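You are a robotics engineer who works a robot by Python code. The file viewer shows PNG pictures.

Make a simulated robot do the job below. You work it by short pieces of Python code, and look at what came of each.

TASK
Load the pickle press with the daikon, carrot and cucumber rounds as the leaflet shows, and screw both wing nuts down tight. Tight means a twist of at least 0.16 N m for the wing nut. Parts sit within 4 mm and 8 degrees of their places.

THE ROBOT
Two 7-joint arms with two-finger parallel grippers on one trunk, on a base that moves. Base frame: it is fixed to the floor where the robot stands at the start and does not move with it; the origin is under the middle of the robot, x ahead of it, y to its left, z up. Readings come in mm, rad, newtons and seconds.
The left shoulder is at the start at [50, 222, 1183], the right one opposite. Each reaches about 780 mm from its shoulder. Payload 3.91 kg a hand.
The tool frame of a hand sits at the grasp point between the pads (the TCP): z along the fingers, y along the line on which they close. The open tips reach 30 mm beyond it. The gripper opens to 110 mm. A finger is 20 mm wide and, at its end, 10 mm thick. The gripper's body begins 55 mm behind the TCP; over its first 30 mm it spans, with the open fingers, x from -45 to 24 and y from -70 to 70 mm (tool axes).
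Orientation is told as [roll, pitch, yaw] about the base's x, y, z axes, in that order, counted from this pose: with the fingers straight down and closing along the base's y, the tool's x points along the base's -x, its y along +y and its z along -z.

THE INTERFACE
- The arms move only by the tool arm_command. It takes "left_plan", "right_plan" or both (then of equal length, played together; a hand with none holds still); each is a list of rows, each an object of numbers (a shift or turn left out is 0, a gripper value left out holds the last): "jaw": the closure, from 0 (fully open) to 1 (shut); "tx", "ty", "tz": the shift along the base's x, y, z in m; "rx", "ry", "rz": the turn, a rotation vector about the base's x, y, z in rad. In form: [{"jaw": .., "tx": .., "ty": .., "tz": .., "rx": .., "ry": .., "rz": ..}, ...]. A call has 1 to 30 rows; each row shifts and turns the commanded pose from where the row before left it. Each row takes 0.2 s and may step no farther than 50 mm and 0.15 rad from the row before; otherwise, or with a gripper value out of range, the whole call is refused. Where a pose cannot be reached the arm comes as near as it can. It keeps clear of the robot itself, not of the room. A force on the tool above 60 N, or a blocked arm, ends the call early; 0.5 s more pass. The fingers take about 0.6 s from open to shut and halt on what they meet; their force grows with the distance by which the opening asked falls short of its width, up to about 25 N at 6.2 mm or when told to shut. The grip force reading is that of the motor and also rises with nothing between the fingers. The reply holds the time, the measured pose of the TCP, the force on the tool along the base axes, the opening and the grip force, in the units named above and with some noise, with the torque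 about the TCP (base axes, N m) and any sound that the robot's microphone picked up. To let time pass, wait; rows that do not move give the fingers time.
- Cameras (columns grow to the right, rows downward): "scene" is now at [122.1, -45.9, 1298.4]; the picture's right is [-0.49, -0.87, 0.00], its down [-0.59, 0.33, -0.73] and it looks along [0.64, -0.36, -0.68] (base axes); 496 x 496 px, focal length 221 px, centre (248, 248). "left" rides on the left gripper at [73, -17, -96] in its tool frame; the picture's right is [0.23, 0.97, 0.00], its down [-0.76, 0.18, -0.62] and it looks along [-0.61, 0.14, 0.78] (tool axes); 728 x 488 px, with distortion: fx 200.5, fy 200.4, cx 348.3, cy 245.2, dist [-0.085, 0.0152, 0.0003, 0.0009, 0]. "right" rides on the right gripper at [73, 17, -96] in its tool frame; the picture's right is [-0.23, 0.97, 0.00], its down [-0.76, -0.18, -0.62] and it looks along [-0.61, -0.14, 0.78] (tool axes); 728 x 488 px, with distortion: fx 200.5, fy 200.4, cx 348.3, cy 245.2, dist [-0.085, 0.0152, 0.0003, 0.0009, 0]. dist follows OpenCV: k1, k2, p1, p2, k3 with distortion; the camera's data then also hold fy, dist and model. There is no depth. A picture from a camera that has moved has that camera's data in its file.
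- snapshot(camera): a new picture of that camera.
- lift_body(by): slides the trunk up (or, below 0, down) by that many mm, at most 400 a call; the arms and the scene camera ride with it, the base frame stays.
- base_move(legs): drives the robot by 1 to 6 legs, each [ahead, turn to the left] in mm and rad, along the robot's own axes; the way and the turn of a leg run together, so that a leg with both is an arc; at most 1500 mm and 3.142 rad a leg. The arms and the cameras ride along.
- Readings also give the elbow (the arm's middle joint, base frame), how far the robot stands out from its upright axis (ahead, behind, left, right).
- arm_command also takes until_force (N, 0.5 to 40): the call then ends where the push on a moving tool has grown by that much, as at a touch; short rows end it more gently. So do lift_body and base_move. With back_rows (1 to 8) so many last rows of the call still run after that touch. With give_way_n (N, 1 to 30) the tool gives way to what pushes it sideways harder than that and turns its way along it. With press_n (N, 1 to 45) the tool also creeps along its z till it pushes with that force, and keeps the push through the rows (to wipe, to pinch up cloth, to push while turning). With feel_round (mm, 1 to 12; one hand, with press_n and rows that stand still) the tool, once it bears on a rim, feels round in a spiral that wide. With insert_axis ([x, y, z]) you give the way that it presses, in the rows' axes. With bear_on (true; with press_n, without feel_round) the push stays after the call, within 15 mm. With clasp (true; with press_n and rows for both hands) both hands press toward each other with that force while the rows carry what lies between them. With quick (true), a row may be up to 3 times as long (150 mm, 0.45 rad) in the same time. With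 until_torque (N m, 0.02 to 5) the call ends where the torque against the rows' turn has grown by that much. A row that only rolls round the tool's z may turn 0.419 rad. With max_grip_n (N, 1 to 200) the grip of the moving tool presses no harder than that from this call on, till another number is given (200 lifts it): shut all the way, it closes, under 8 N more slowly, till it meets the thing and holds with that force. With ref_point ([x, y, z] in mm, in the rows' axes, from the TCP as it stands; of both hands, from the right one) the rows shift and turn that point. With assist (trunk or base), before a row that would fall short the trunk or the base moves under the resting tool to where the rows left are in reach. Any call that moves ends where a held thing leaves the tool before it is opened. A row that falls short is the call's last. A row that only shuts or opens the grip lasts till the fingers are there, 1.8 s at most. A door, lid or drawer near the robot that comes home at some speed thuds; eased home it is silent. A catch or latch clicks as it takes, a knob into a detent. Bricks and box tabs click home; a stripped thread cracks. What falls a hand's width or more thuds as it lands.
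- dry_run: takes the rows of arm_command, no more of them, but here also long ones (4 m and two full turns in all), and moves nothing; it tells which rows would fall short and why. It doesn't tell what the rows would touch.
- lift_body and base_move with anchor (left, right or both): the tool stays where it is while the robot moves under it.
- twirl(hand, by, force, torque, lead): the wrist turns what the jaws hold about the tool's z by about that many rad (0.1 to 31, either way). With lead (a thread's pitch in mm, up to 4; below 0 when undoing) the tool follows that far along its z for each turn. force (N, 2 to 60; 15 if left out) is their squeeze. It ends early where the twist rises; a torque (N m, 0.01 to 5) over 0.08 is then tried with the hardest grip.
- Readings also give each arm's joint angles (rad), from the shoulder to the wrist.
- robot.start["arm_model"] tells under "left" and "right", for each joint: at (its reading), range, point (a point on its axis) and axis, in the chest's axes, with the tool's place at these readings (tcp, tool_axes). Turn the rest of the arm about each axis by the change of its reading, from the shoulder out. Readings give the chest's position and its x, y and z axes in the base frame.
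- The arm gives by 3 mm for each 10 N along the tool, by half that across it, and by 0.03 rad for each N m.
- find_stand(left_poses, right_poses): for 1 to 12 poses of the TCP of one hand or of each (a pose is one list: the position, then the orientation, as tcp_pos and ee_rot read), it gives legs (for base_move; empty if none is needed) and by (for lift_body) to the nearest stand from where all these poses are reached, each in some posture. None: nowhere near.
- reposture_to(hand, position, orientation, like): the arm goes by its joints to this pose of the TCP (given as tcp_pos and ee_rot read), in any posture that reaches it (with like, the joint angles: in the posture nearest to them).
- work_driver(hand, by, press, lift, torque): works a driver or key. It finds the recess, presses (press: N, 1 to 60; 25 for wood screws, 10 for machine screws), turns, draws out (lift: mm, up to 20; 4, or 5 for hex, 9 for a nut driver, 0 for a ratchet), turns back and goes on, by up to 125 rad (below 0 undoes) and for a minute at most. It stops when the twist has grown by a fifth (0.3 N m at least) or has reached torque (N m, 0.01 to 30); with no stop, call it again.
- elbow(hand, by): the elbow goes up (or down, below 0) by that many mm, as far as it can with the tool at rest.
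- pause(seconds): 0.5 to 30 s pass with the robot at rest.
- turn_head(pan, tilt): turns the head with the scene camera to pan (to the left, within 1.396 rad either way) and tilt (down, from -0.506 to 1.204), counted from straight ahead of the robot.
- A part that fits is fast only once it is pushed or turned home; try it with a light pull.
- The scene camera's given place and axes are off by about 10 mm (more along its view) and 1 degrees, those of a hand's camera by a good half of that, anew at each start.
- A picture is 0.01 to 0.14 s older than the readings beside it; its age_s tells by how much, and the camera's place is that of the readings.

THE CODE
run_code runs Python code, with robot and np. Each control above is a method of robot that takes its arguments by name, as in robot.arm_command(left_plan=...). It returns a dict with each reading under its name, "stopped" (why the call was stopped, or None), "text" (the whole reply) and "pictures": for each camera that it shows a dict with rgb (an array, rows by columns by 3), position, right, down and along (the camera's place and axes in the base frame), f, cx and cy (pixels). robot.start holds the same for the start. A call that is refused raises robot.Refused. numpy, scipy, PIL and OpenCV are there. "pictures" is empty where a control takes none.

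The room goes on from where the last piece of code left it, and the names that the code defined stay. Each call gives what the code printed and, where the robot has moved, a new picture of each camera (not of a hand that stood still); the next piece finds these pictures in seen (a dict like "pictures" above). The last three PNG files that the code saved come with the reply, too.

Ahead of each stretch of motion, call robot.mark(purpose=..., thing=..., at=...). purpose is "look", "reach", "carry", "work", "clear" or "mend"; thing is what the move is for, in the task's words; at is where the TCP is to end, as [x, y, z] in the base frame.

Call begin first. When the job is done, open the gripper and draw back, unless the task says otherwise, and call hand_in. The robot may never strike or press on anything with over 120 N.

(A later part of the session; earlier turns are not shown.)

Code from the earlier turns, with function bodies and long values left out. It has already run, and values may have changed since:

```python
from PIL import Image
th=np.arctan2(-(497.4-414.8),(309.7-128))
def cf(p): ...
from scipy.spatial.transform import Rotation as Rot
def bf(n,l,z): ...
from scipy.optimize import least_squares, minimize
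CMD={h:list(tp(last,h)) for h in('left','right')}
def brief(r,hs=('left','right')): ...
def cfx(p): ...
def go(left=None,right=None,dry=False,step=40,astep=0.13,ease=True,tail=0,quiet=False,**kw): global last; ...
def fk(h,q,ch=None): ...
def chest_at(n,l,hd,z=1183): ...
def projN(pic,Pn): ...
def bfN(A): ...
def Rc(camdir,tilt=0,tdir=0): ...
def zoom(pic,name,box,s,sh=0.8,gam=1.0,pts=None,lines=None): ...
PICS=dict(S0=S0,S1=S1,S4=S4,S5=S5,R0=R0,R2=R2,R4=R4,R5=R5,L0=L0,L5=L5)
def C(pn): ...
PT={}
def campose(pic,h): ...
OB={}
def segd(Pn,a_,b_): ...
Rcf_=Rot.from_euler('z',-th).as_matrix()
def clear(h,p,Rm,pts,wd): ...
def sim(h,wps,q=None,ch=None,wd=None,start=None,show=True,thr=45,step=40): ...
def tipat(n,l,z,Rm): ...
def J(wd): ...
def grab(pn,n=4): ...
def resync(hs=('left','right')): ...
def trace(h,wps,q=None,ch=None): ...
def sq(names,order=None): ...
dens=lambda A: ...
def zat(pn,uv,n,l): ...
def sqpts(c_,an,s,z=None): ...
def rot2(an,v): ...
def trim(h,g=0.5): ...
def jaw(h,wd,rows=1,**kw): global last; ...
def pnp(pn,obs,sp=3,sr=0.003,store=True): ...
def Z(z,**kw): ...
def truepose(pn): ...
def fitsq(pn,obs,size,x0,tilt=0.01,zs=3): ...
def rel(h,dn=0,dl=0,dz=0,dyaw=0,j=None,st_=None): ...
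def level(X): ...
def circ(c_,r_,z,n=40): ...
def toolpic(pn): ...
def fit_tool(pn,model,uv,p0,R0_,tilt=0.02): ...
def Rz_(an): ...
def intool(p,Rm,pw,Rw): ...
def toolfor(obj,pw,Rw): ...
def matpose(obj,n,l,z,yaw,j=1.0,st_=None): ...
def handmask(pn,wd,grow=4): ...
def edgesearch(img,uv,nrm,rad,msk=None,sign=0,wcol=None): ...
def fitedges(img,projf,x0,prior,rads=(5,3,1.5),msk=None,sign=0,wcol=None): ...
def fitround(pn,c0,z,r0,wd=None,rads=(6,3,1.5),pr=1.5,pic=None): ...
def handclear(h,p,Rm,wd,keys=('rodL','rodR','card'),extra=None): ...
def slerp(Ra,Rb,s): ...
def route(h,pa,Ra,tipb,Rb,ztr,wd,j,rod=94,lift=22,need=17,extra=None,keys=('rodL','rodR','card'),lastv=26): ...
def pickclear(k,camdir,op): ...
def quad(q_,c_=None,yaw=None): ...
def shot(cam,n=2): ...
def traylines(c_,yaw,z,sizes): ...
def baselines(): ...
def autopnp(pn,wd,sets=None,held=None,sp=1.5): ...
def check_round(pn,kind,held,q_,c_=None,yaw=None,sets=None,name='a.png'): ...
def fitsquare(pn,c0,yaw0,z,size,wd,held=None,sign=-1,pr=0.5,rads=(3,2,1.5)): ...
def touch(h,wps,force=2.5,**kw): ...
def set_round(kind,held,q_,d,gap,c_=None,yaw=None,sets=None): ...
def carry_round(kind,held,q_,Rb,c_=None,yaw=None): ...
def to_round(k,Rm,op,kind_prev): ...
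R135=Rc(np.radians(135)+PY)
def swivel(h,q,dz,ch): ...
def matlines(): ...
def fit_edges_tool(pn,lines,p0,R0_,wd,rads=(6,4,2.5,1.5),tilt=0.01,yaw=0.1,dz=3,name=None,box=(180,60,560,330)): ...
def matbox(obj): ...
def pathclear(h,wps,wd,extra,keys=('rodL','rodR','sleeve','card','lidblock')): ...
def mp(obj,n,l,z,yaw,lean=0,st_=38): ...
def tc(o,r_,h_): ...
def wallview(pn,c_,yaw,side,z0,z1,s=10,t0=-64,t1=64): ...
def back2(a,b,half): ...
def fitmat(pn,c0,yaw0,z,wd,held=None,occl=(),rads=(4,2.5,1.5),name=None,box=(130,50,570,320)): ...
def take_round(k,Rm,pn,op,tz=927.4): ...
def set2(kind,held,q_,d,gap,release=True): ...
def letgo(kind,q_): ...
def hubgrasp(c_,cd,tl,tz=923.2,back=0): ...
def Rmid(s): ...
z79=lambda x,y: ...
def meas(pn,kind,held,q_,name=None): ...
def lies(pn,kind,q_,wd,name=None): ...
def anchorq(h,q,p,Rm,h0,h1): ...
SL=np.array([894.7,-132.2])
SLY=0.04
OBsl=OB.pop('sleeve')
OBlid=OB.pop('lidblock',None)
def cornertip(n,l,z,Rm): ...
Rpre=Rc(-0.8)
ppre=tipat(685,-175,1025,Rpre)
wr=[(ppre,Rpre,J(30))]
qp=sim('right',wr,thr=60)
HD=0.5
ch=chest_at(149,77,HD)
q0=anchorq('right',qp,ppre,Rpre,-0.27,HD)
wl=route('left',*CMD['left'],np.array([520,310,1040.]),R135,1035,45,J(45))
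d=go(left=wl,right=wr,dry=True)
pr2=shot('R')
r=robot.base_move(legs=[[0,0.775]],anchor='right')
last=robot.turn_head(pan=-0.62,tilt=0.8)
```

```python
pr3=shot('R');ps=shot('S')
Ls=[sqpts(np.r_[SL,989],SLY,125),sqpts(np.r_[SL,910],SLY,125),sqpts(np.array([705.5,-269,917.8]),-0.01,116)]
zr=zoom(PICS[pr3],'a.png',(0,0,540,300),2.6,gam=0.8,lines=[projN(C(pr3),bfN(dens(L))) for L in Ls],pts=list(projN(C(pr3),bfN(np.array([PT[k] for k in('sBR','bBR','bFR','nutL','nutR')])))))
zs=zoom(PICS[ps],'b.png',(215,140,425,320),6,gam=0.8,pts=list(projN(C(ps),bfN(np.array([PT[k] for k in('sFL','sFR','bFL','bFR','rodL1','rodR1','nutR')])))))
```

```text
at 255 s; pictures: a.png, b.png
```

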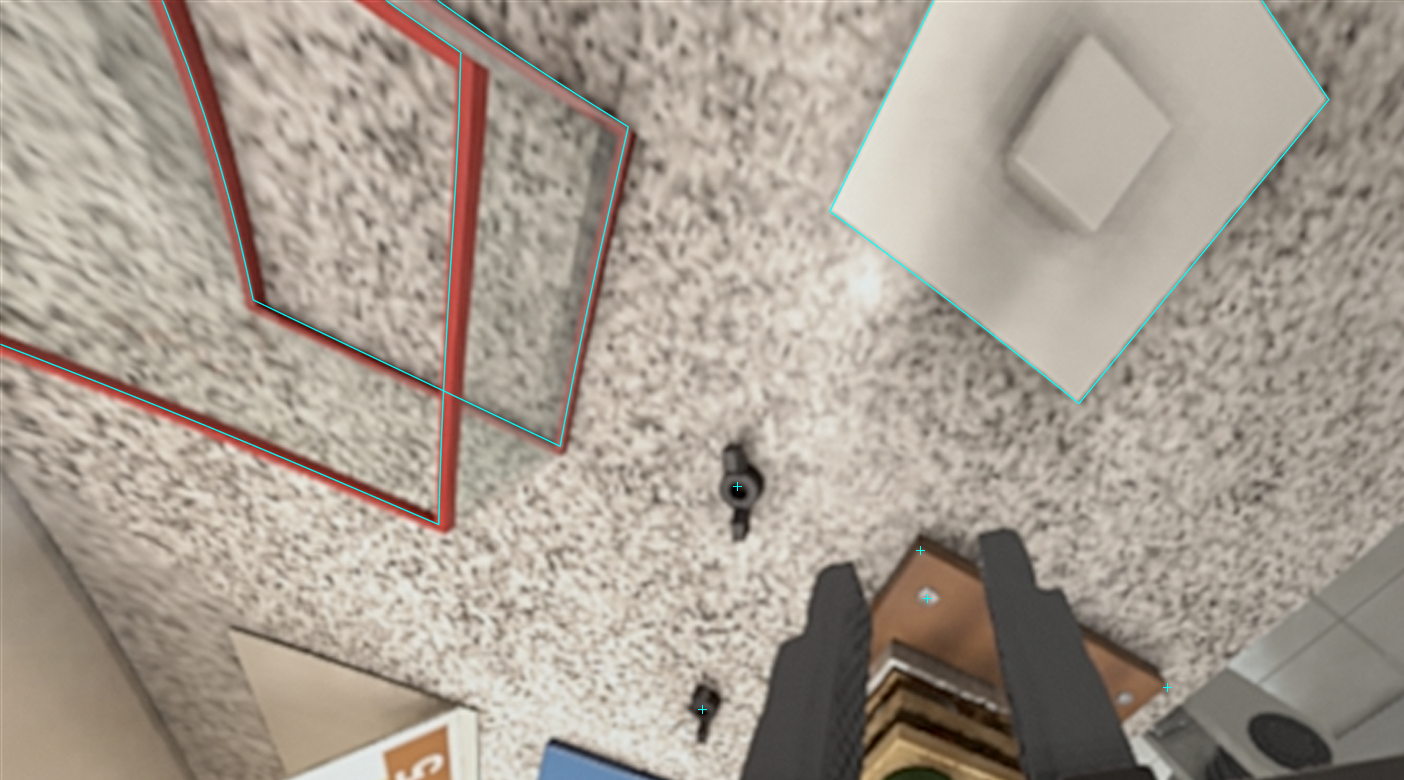

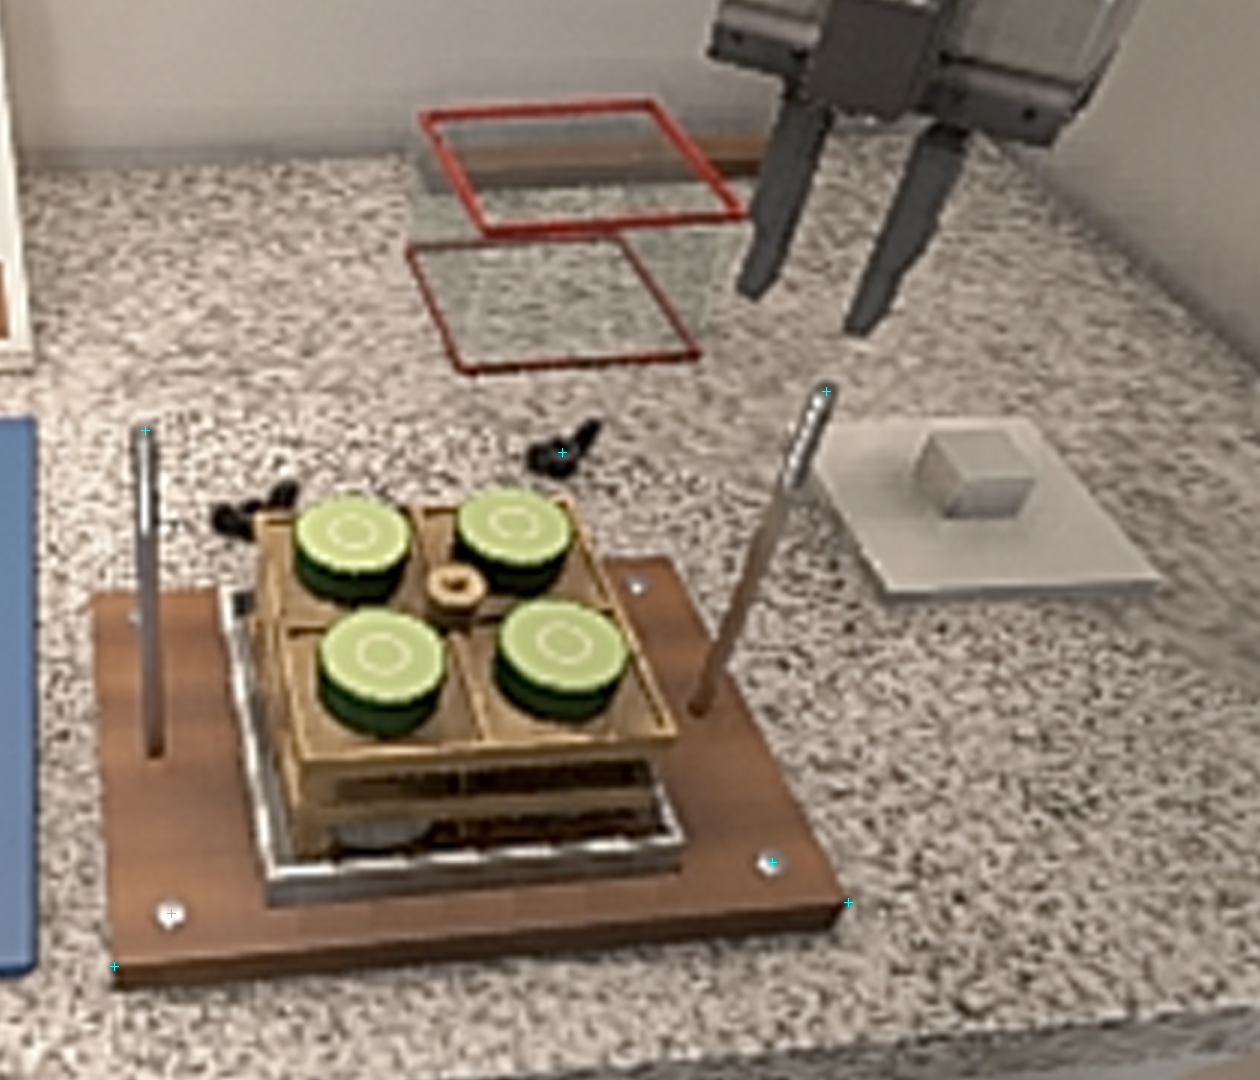

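```python
def redness(pn):
    im=np.asarray(PICS[pn]['rgb'],np.float32);return np.clip((im[...,0]-(im[...,1]+im[...,2])/2)/(im.sum(2)/3+25),-.2,1.5)
for k in('L87','L89','L88',pr2,pr3): print(k,k in PICS and cfx(np.array(PICS[k]['position'])).round(0))
Image.fromarray(np.vstack([np.clip(redness(k)*200,0,255).astype(np.uint8) for k in('L87',pr3)])).save('a.png')
zoom(PICS['L87'],'b.png',(440,40,728,300),4.5,gam=0.8);
```

```text
L87 [ 866.   54. 1097.]
L89 [ 874.   54. 1070.]
L88 [ 875.   56. 1070.]
R117 [ 723. -241. 1152.]
R119 [ 734. -222. 1152.]
at 255 s; pictures: a.png, b.png
```

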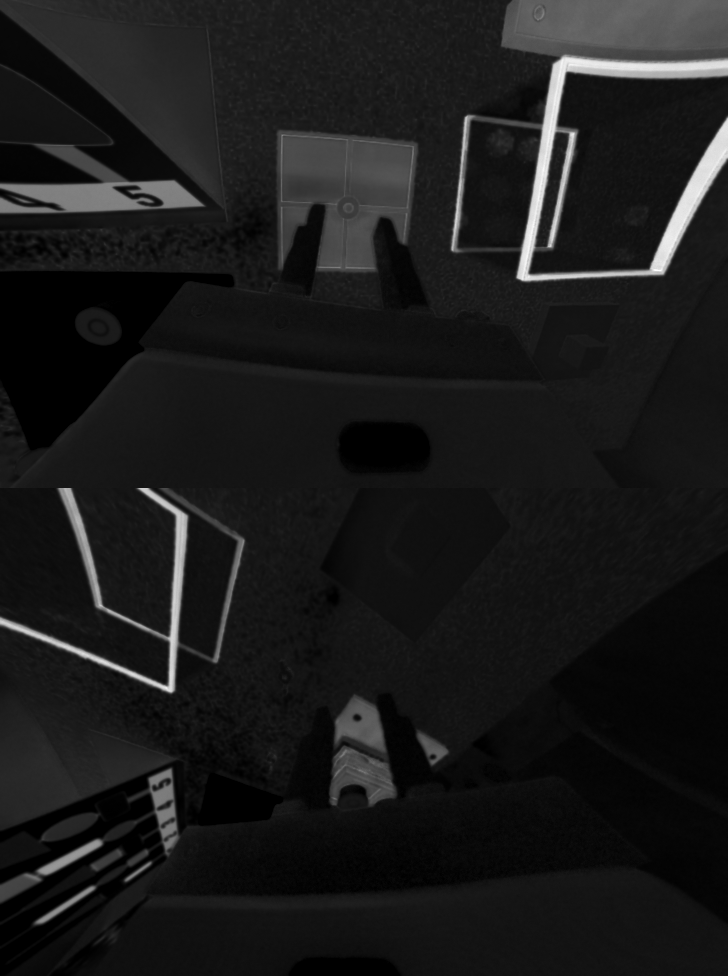

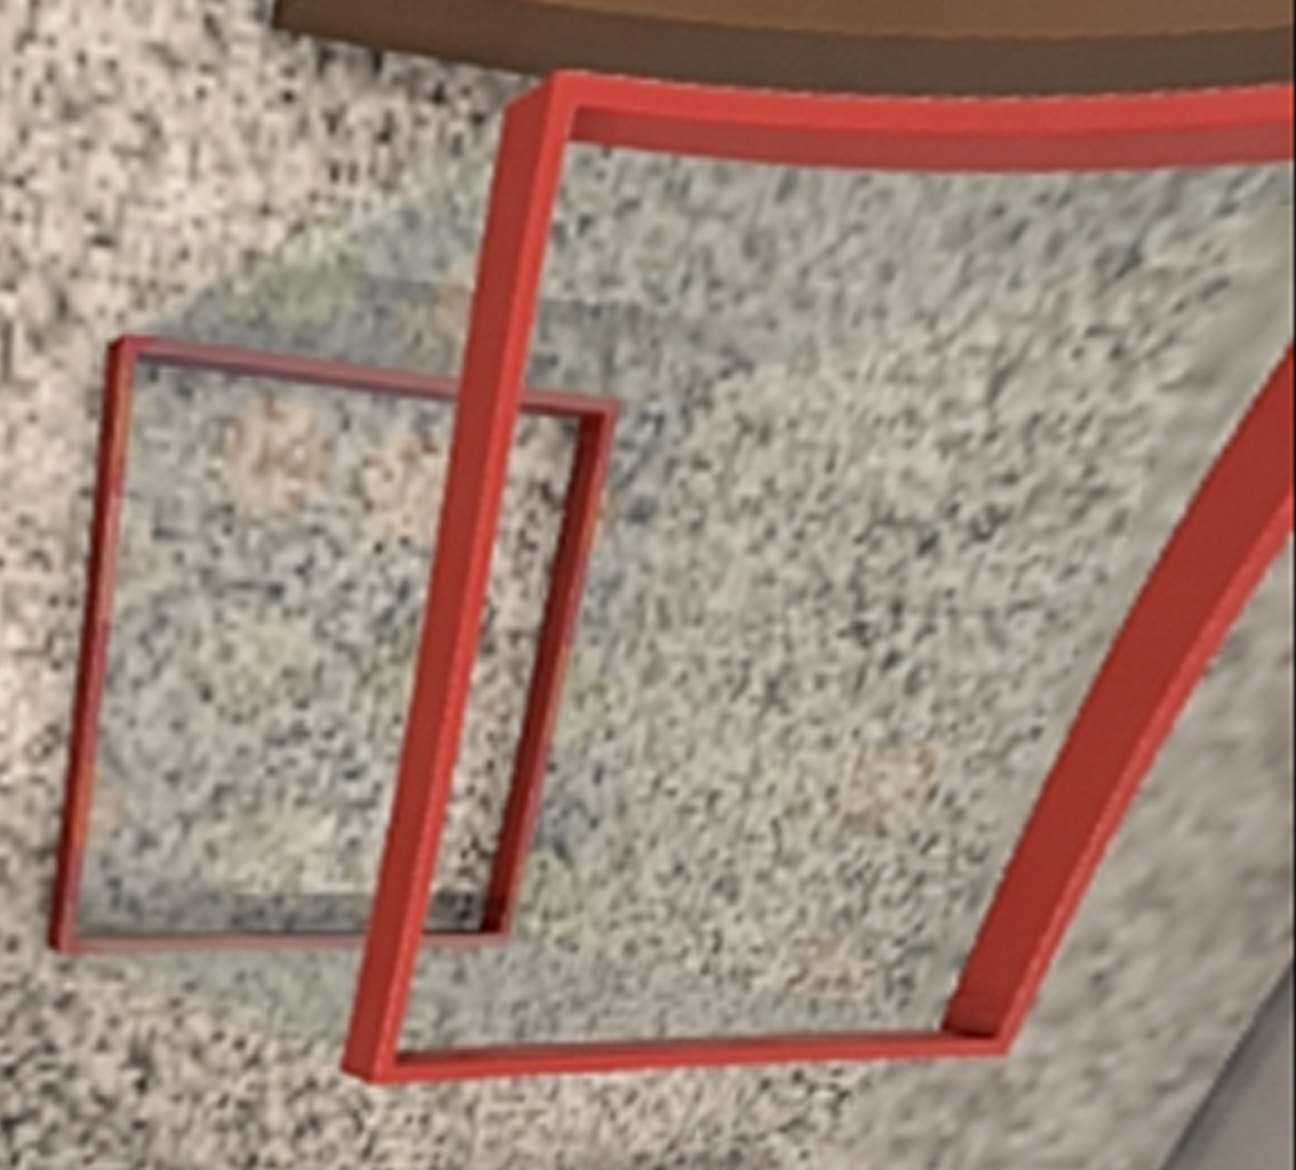

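```python
def redimg(pn):
    im=np.asarray(PICS[pn]['rgb'],np.float32);r_=(im[...,0]-(im[...,1]+im[...,2])/2);return np.repeat(r_[...,None],3,2)*1.0
def sleeve_edges(proj,p,Rm,shape,ns=9,sel=None):
    """origin at the middle of the top rim; returns silhouettes of the 8 red bars: uv, tangent, outward"""
    a,t,H,bt,bb=shape;P=[];T=[]
    for zt,zb in((0,-bt),(-H+bb,-H)):
        for k in range(4):
            u=np.r_[rot2(k*np.pi/2,(1,0)),0];v=np.r_[rot2(k*np.pi/2,(0,1)),0]
            for s in np.linspace(-.8,.8,ns):
                P.append([u*r_+v*s*60+[0,0,zz] for r_ in(a,a-t) for zz in(zt,zb)]);T.append(v)
    P=np.array(P);T=np.array(T);N=len(P);W=P.reshape(-1,3)@Rm.T+p
    uv=proj(W).reshape(N,4,2);ut=proj(W+np.repeat(T@Rm.T,4,0)*0.3).reshape(N,4,2)-uv;tn=ut.mean(1);tn/=np.linalg.norm(tn,axis=1,keepdims=True);nr=np.c_[tn[:,1],-tn[:,0]]
    dd=(uv*nr[:,None]).sum(2);i1=dd.argmax(1);i0=dd.argmin(1);ar=np.arange(N)
    U=np.r_[uv[ar,i1],uv[ar,i0]];return U,U+np.r_[ut[ar,i1],ut[ar,i0]],U+np.r_[nr,-nr]
def multifit(items,x0,prior,rads):
    x=np.array(x0,float)
    for rad in rads:
        data=[]
        for img,pf,msk,sg in items:
            uv,ut,uo=pf(x);t=ut-uv;t/=np.linalg.norm(t,axis=1,keepdims=True)+1e-12;nr=np.c_[t[:,1],-t[:,0]];nr*=np.sign(((uo-uv)*nr).sum(1))[:,None]
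            d,ok=edgesearch(img,np.nan_to_num(uv),np.nan_to_num(nr),rad,msk,sg);data.append((pf,uv+d[:,None]*nr,nr,ok))
        f=lambda y:np.concatenate([((pf(y)[0]-tg)*nr).sum(1)[ok]/0.4 for pf,tg,nr,ok in data]+[(y-np.array(x0))/np.array(prior)])
        s=least_squares(f,x,loss='cauchy',x_scale=np.array(prior));x=s.x
    e=abs(s.fun[:-len(x)])*.4;return x,int((e<0.5).sum()),len(e)
pns=['L87','L89',pr2,pr3];items=[]
for i,k in enumerate(pns):
    def pf(x,i=i,k=k):
        pic=C(k);return sleeve_edges(lambda W:projN(pic,W),bf(*x[:3])+x[9+3*i:12+3*i],Rz_(x[3]),x[4:9])
    items.append((redimg(k),pf,handmask(k,30),-1))
x,n_,N=multifit(items,np.r_[894,-132,989,0.04,63.5,3,79,5,5,np.zeros(12)],np.r_[5,5,5,.03,2,1,4,2,2,np.full(12,1.2)],(7,4,2.5,1.5));print(x[:9].round(3),x[9:].round(1),n_,N)
zoom(PICS['L87'],'b.png',(440,40,728,300),4,gam=0.8,pts=list(items[0][1](x)[0]));zoom(PICS[pr3],'a.png',(0,0,270,220),4,gam=0.8,pts=list(items[3][1](x)[0]));
```

```text
[ 892.05 -130.23  992.26    0.04   62.89    2.38   80.23    5.78    4.79] [ 0.2 -0.1  1.8 -0.7  0.7  0.5 -0.3 -2.2 -0.4  0.7  0.2 -2.2] 328 391
at 255 s; pictures: b.png, a.png
```

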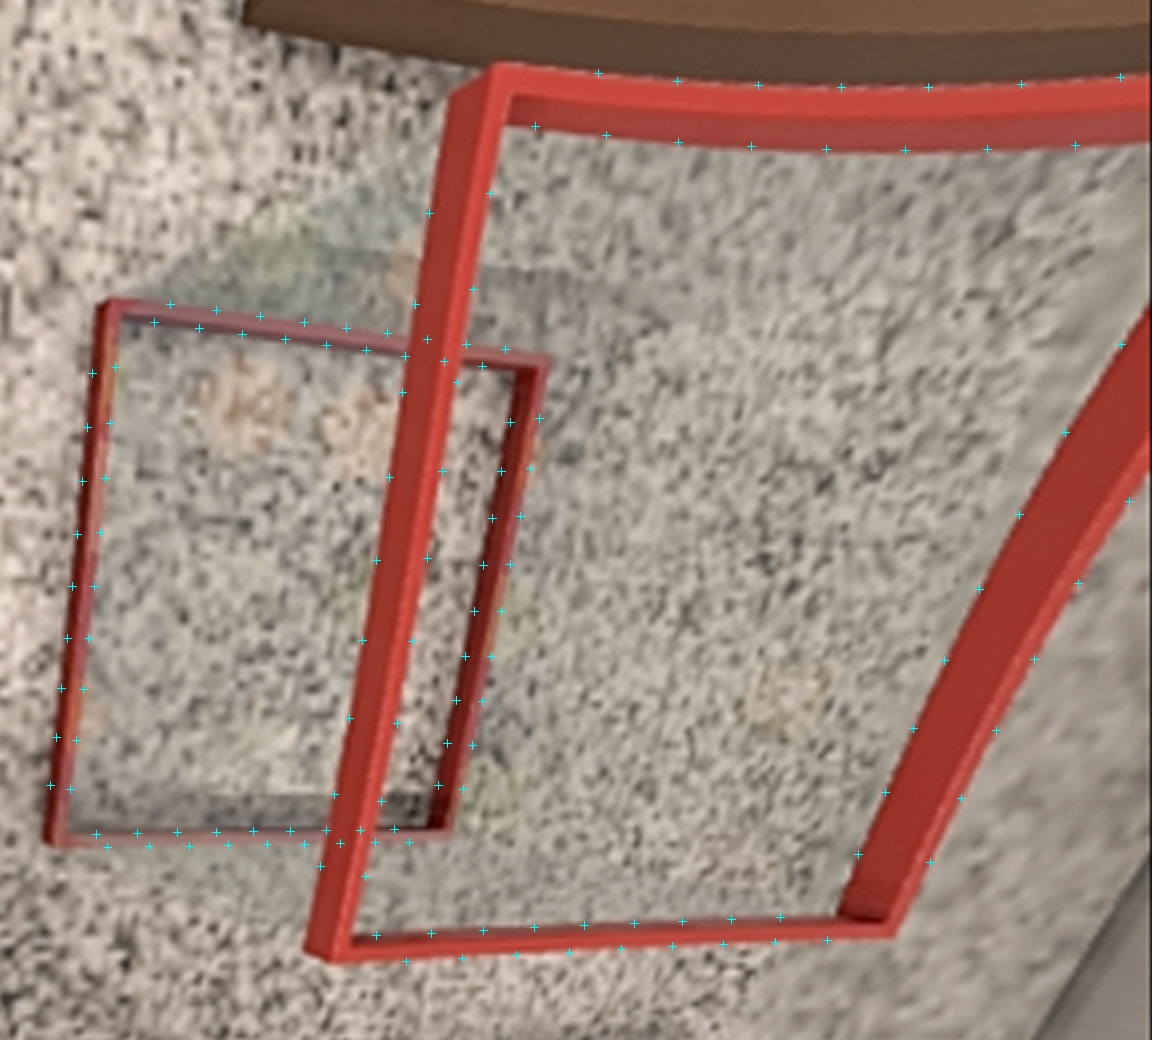

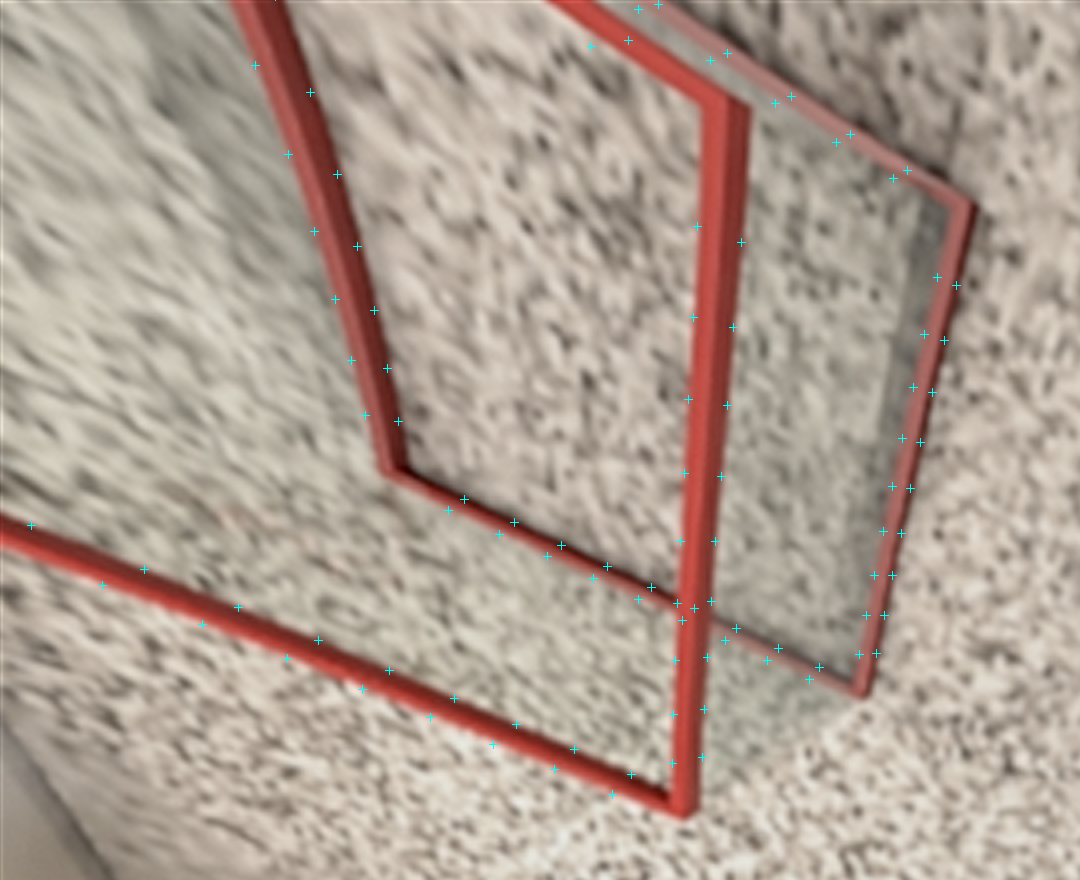

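```python
SL=np.array([892.5,-130.3]);SLY=0.04;SH=np.array([63.0,2.6,80.5,5.6,5.0])
Ra=Rc(-np.pi/2+SLY);wp=SL+rot2(SLY,(-61.7,0))
w=[(tipat(770,-142,1030,slerp(CMD['right'][1],Ra,.65)),slerp(CMD['right'][1],Ra,.65),J(26)),(tipat(*wp,1006,Ra),Ra,J(26),25)]
sim('right',w,thr=40);d=go(right=w+[(tipat(*wp,974,Ra),Ra,J(26))],dry=True);assert 'short' not in d['text']
robot.mark(purpose='reach',thing='clear frame',at=tipat(*wp,974,Ra).tolist())
r=go(right=w);trim('right',0.3);pn=shot('R')
def fit_sl_tool(pn,obj,wd,rads=(7,4,2.5,1.5),pr=(5,5,4,.01,.01,.04),shape=False,name=None,box=(150,20,728,330)):
    tpic=toolpic(pn);T=lambda x:(obj[0]+obj[1]@x[:3],obj[1]@Rot.from_rotvec(x[3:6]).as_matrix())
    pf=lambda x:sleeve_edges(lambda W:projN(tpic,W),*T(x),SH+(x[6:] if shape else 0))
    x,n_,N=multifit([(redimg(pn),pf,handmask(pn,wd),-1)],np.zeros(11 if shape else 6),np.r_[pr,[.3,.5,2,1,1]] if shape else pr,rads)
    print('sleeve fit d',x[:3].round(2),np.degrees(x[3:6]).round(2),x[6:].round(2),n_,'/',N)
    if name: zoom(PICS[pn],name,box,2.4,gam=0.8,pts=[u for u in pf(x)[0] if abs(u).max()<2000])
    return T(x)
p,Rt_=campose(PICS[pn],'right');SLt=fit_sl_tool(pn,intool(p,Rt_,bf(*SL,991),Rz_(SLY)),26,name='a.png',box=(0,20,578,330))
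print(cfx(p+Rt_@SLt[0]),Rot.from_matrix(Rcf_@Rt_@SLt[1]).as_rotvec().round(3),'wall in tool',SLt[0]+SLt[1]@[-61.7,0,0])
```

```text
right 8 rows; q [ 1.85  1.13 -1.86  1.05 -1.45  1.6   1.98] elb [ 563. -239. 1215.] maxerr 0.0 {'sleeve': (21, 'tip', 7)}
9 rows: every row is in reach
right cf [ 831.3 -132.6 1037.8] rpy [0.0, 0.002, 1.609] F [-0.5, -0.4, 0.8] T [-0.02, 0.0, -0.01] w 26.0 gf 0.0 q [1.854, 1.124, -1.855, 1.044, -1.454, 1.607, 1.979] elb [ 563. -239. 1214.]
t 257.5 chestz 1180.1 stopped None ["right joints allow a turn about the tool's z of: [1.047, -4.887]", 'stops so far: 1']
trim right [0.2 0.8 1.7] [-0.09 -0.   -0.18]
sleeve fit d [-0.38 -0.99  1.36] [0.08 0.08 0.07] [] 94 / 111
[ 892.16 -131.3   992.36] [0.   0.   0.04] wall in tool [ 2.32  0.38 45.06]
at 257 s; pictures: scene, right, a.png
```

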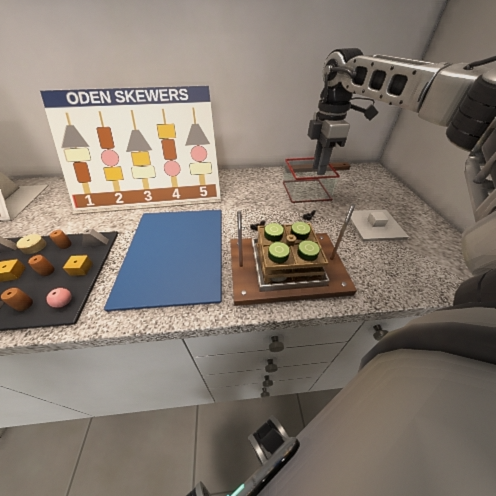

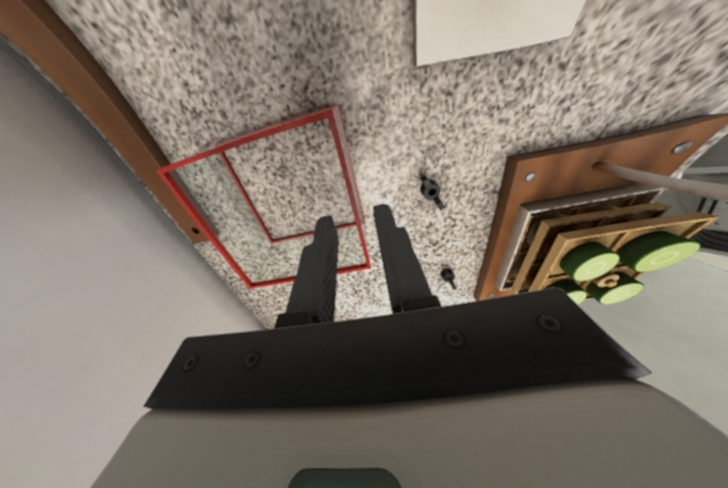

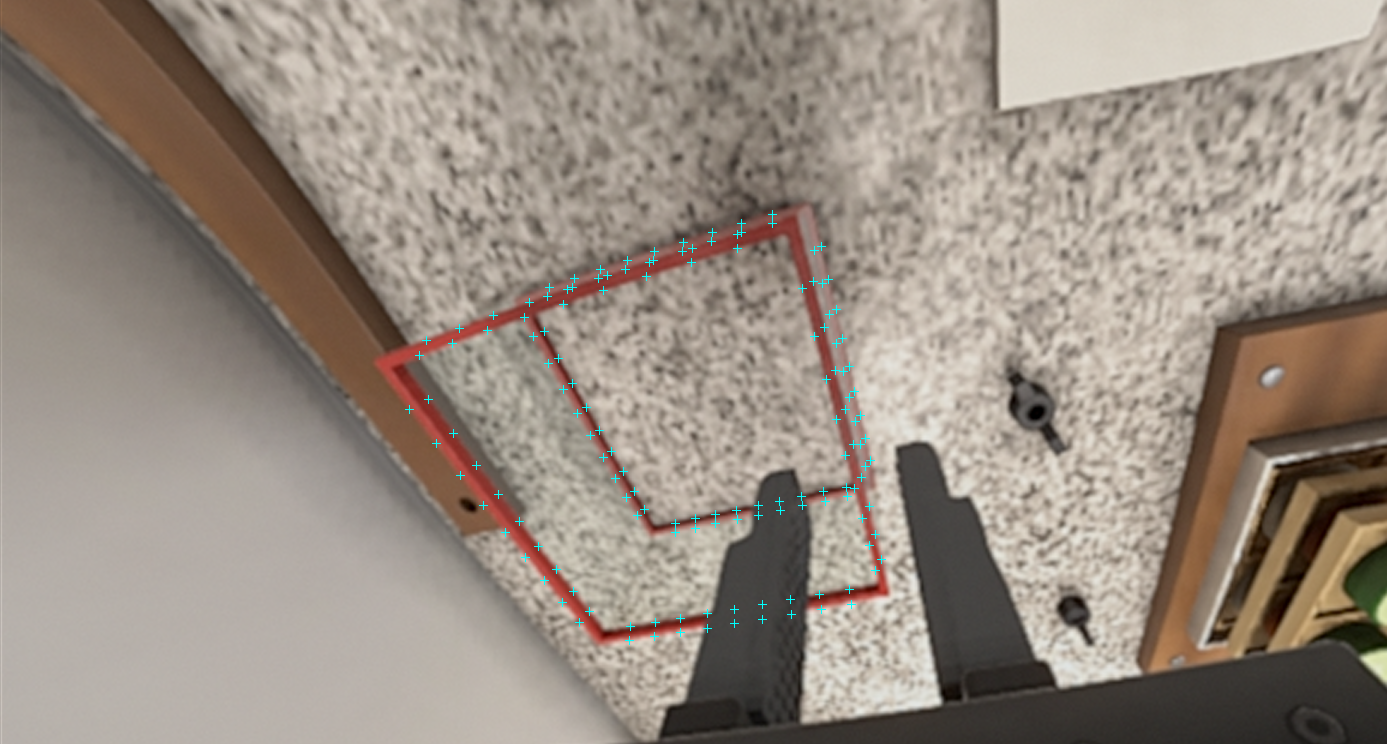

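```python
r=go(right=[rel('right',-0.2,-1.2,-32.5,0,J(22),14)],quiet=True)
last=robot.arm_command(right_plan=[{'jaw':1.0}],max_grip_n=200);brief(last,['right'])
pn=shot('R');p,Rt_=campose(PICS[pn],'right')
SLt=fit_sl_tool(pn,intool(p,Rt_,bf(892.2,-131.3,992),Rz_(SLY)),last['right_grip_width'],name='a.png',box=(0,20,578,330))
print(cfx(p+Rt_@SLt[0]),Rot.from_matrix(Rcf_@Rt_@SLt[1]).as_rotvec().round(3),'wall in tool',SLt[0]+SLt[1]@[-61.7,0,0])
OB.pop('sleeve',None)
def slbox(obj): return [('sl',obj[0]+obj[1]@[0,0,-40.2],np.array([63,63,40.2]),obj[1])]
YS=0.018+np.pi
ws=[mp(SLt,892,-131,1010,SLY,0,18),mp(SLt,872,-122,1048,SLY+0.2),mp(SLt,835,-95,1075,SLY+0.85),mp(SLt,785,-55,1086,SLY+1.75),mp(SLt,735,-22,1090,SLY+2.6),mp(SLt,690,-7,1092,YS-0.08),mp(SLt,640,-5,1092,YS),mp(SLt,600,-5,1090,YS),mp(SLt,581.3,-5,1086,YS,0,16)]
print(pathclear('right',ws,4,slbox(SLt)));sim('right',ws,thr=50);d=go(right=ws,dry=True,astep=0.14)
```

```text
right cf [ 832.6 -133.8 1003.8] rpy [0.0, 0.002, 1.609] F [-0.2, -0.1, 0.5] T [0.05, -0.02, 0.07] w 2.4 gf 24.9 q [1.831, 1.131, -1.936, 1.056, -1.414, 1.515, 1.974] elb [ 561. -237. 1208.]
t 259.0 chestz 1176.6 stopped None ["right joints allow a turn about the tool's z of: [1.047, -4.887]", 'stops so far: 1']
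sleeve fit d [ 1.19 -0.21 -0.19] [-0.19 -0.17  0.18] [] 88 / 108
[ 893.39 -131.47  991.81] [-0.   -0.    0.04] wall in tool [ 0.33  0.2  12.24]
31.6
right 29 rows; q [ 2.2   1.22 -1.93  1.95 -1.29  1.71 -0.33] elb [ 536. -269. 1242.] maxerr 0.0 {}
28 rows: every row is in reach
at 259 s; pictures: scene, right, a.png
```

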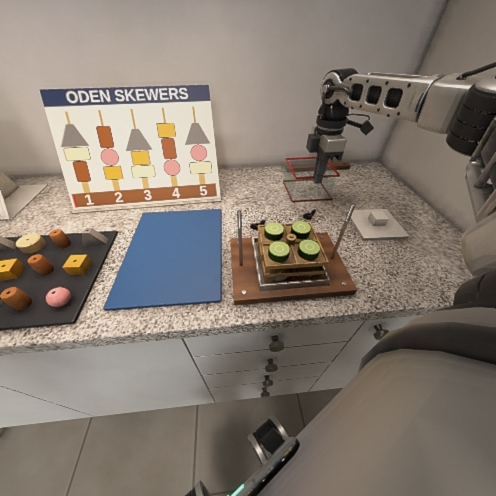

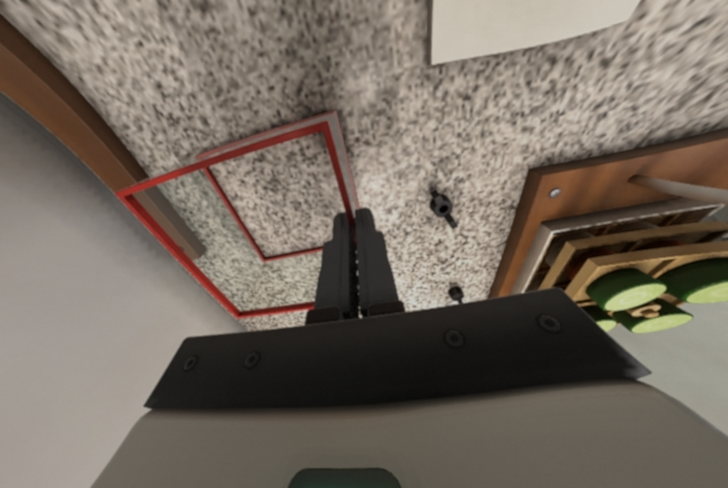

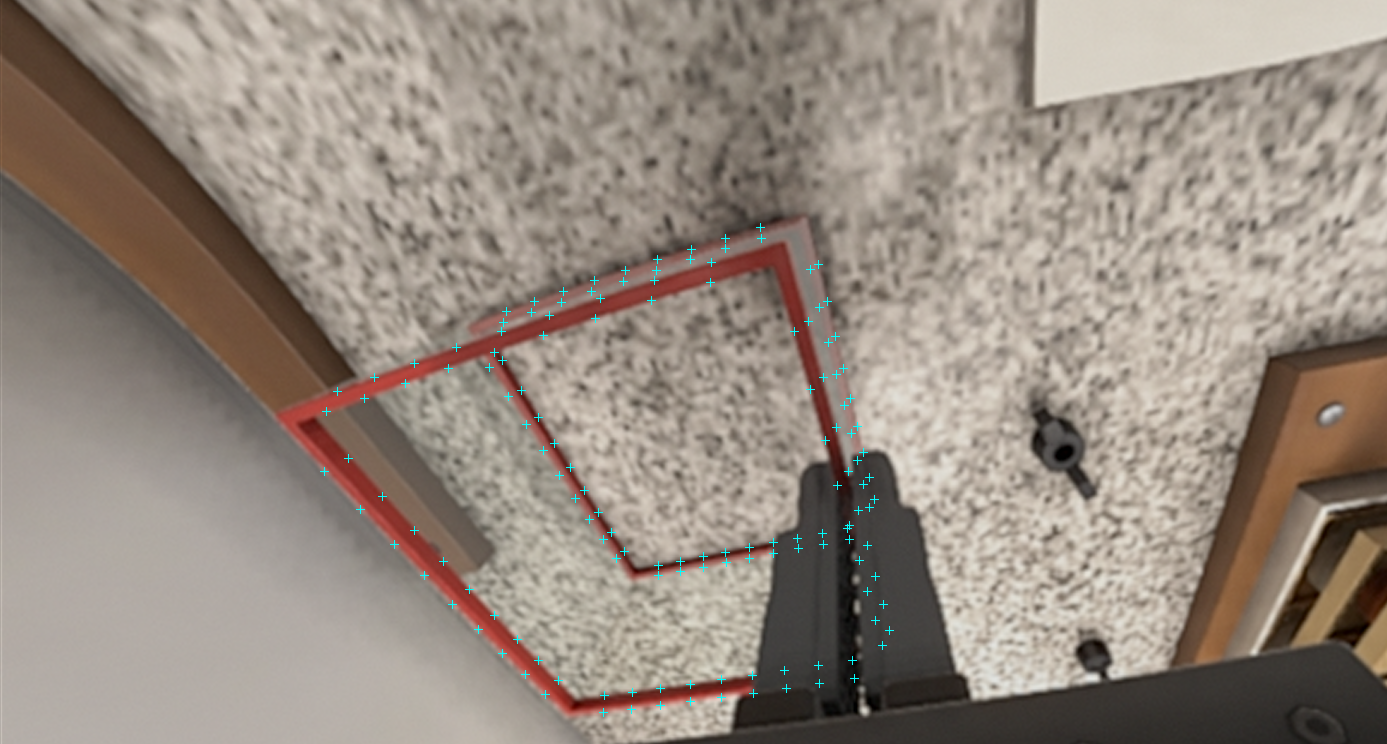

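```python
robot.mark(purpose='carry',thing='clear frame',at=[float(v) for v in mp(SLt,581.3,-5,1006.5,YS)[0]])
r=go(right=ws[:5],astep=0.14);pn=shot('R')
SL2=fit_sl_tool(pn,SLt,2.4,pr=(3,3,3,.03,.03,.02),name='a.png',box=(0,20,578,330))
p,Rt_=campose(PICS[pn],'right');print(cfx(p+Rt_@SL2[0]),Rot.from_matrix(Rcf_@Rt_@SL2[1]).as_euler('xyz').round(3))
```

```text
right cf [ 789.5  -52.8 1102.3] rpy [0.003, -0.004, -2.075] F [-0.1, -0.3, -1.1] T [-0.09, -0.03, 0.0] w 2.4 gf 25.0 q [1.97, 1.066, -1.792, 1.264, -1.433, 1.754, -0.337] elb [ 565. -225. 1237.]
t 263.6 chestz 1178.1 stopped None ["right joints allow a turn about the tool's z of: [3.316, -2.618]", 'stops so far: 1']
sleeve fit d [ 0.43 -0.39 -0.48] [ 0.07  0.38 -0.26] [] 88 / 107
[ 735.13  -21.89 1088.44] [0.   0.01 2.64]
at 264 s; pictures: scene, right, a.png
```

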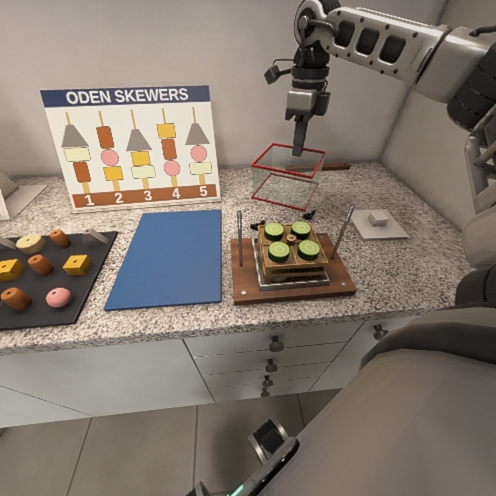

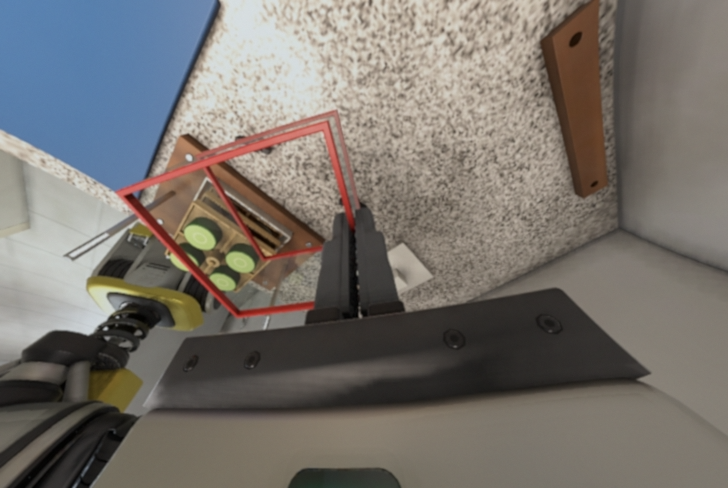

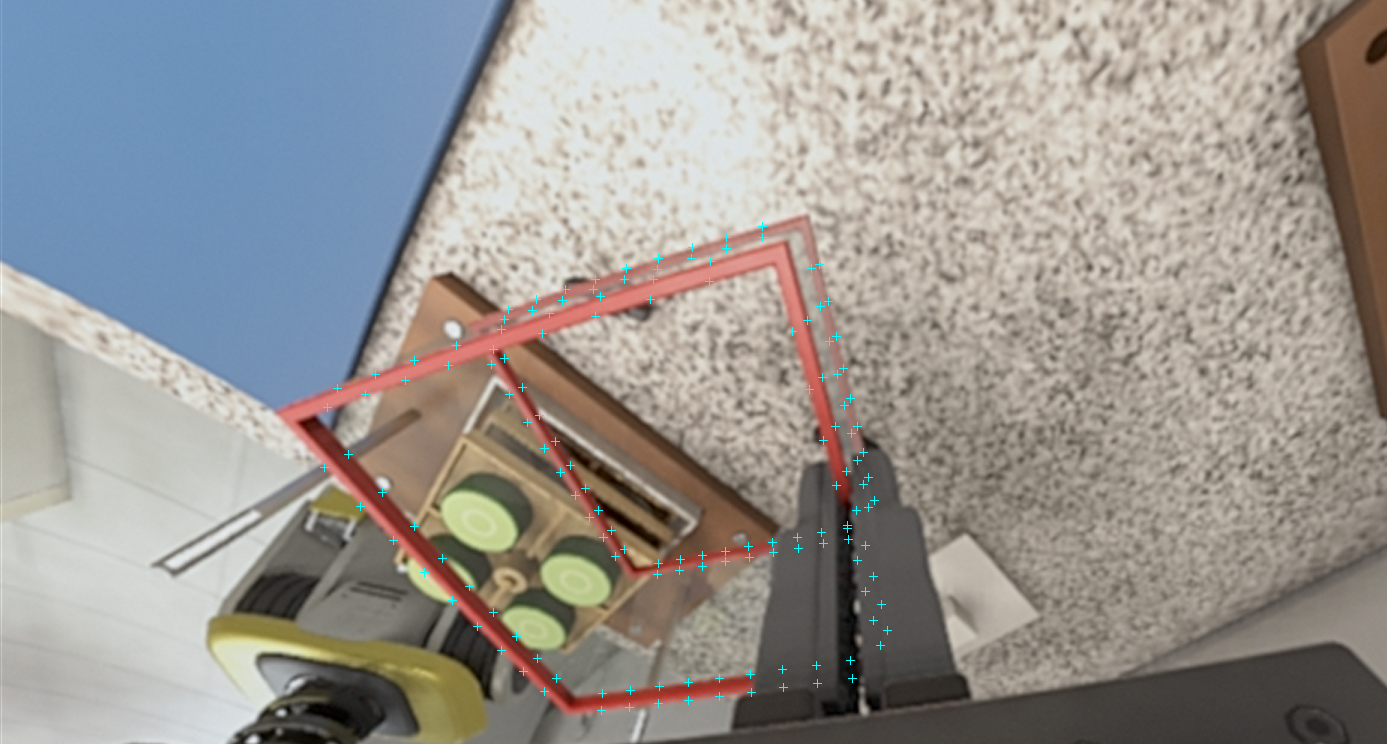

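```python
SLt=((SLt[0]+SL2[0])/2,slerp(SLt[1],SL2[1],0.5))
ws=[mp(SLt,690,-7,1093,YS-0.08),mp(SLt,640,-5,1093,YS),mp(SLt,595,-5,1092,YS,0,30),mp(SLt,581.3,-5,1088,YS,0,14),mp(SLt,581.3,-5,1071,YS,0,10)]
print(pathclear('right',ws,4,slbox(SLt)));d=go(right=ws,dry=True,astep=0.14);assert 'short' not in d['text']
r=go(right=ws,astep=0.14,tail=2);pn=shot('R');ps=shot('S')
z=zoom(PICS[pn],'a.png',(100,60,420,330),4,gam=0.8)
zs=zoom(PICS[ps],'b.png',(225,160,375,310),8,gam=0.8)
```

```text
31.6
10 rows: every row is in reach
right cf [ 644.5   -4.6 1084.3] rpy [-0.001, -0.002, -1.555] F [0.1, -0.1, -2.1] T [-0.02, -0.12, -0.01] w 2.4 gf 24.9 q [2.005, 1.244, -1.751, 1.963, -1.353, 1.735, -0.319] elb [ 541. -270. 1224.]
t 266.2 chestz 1177.6 stopped None ["right joints allow a turn about the tool's z of: [3.316, -2.618]", 'stops so far: 1']
at 266 s; pictures: scene, right, a.png, b.png
```

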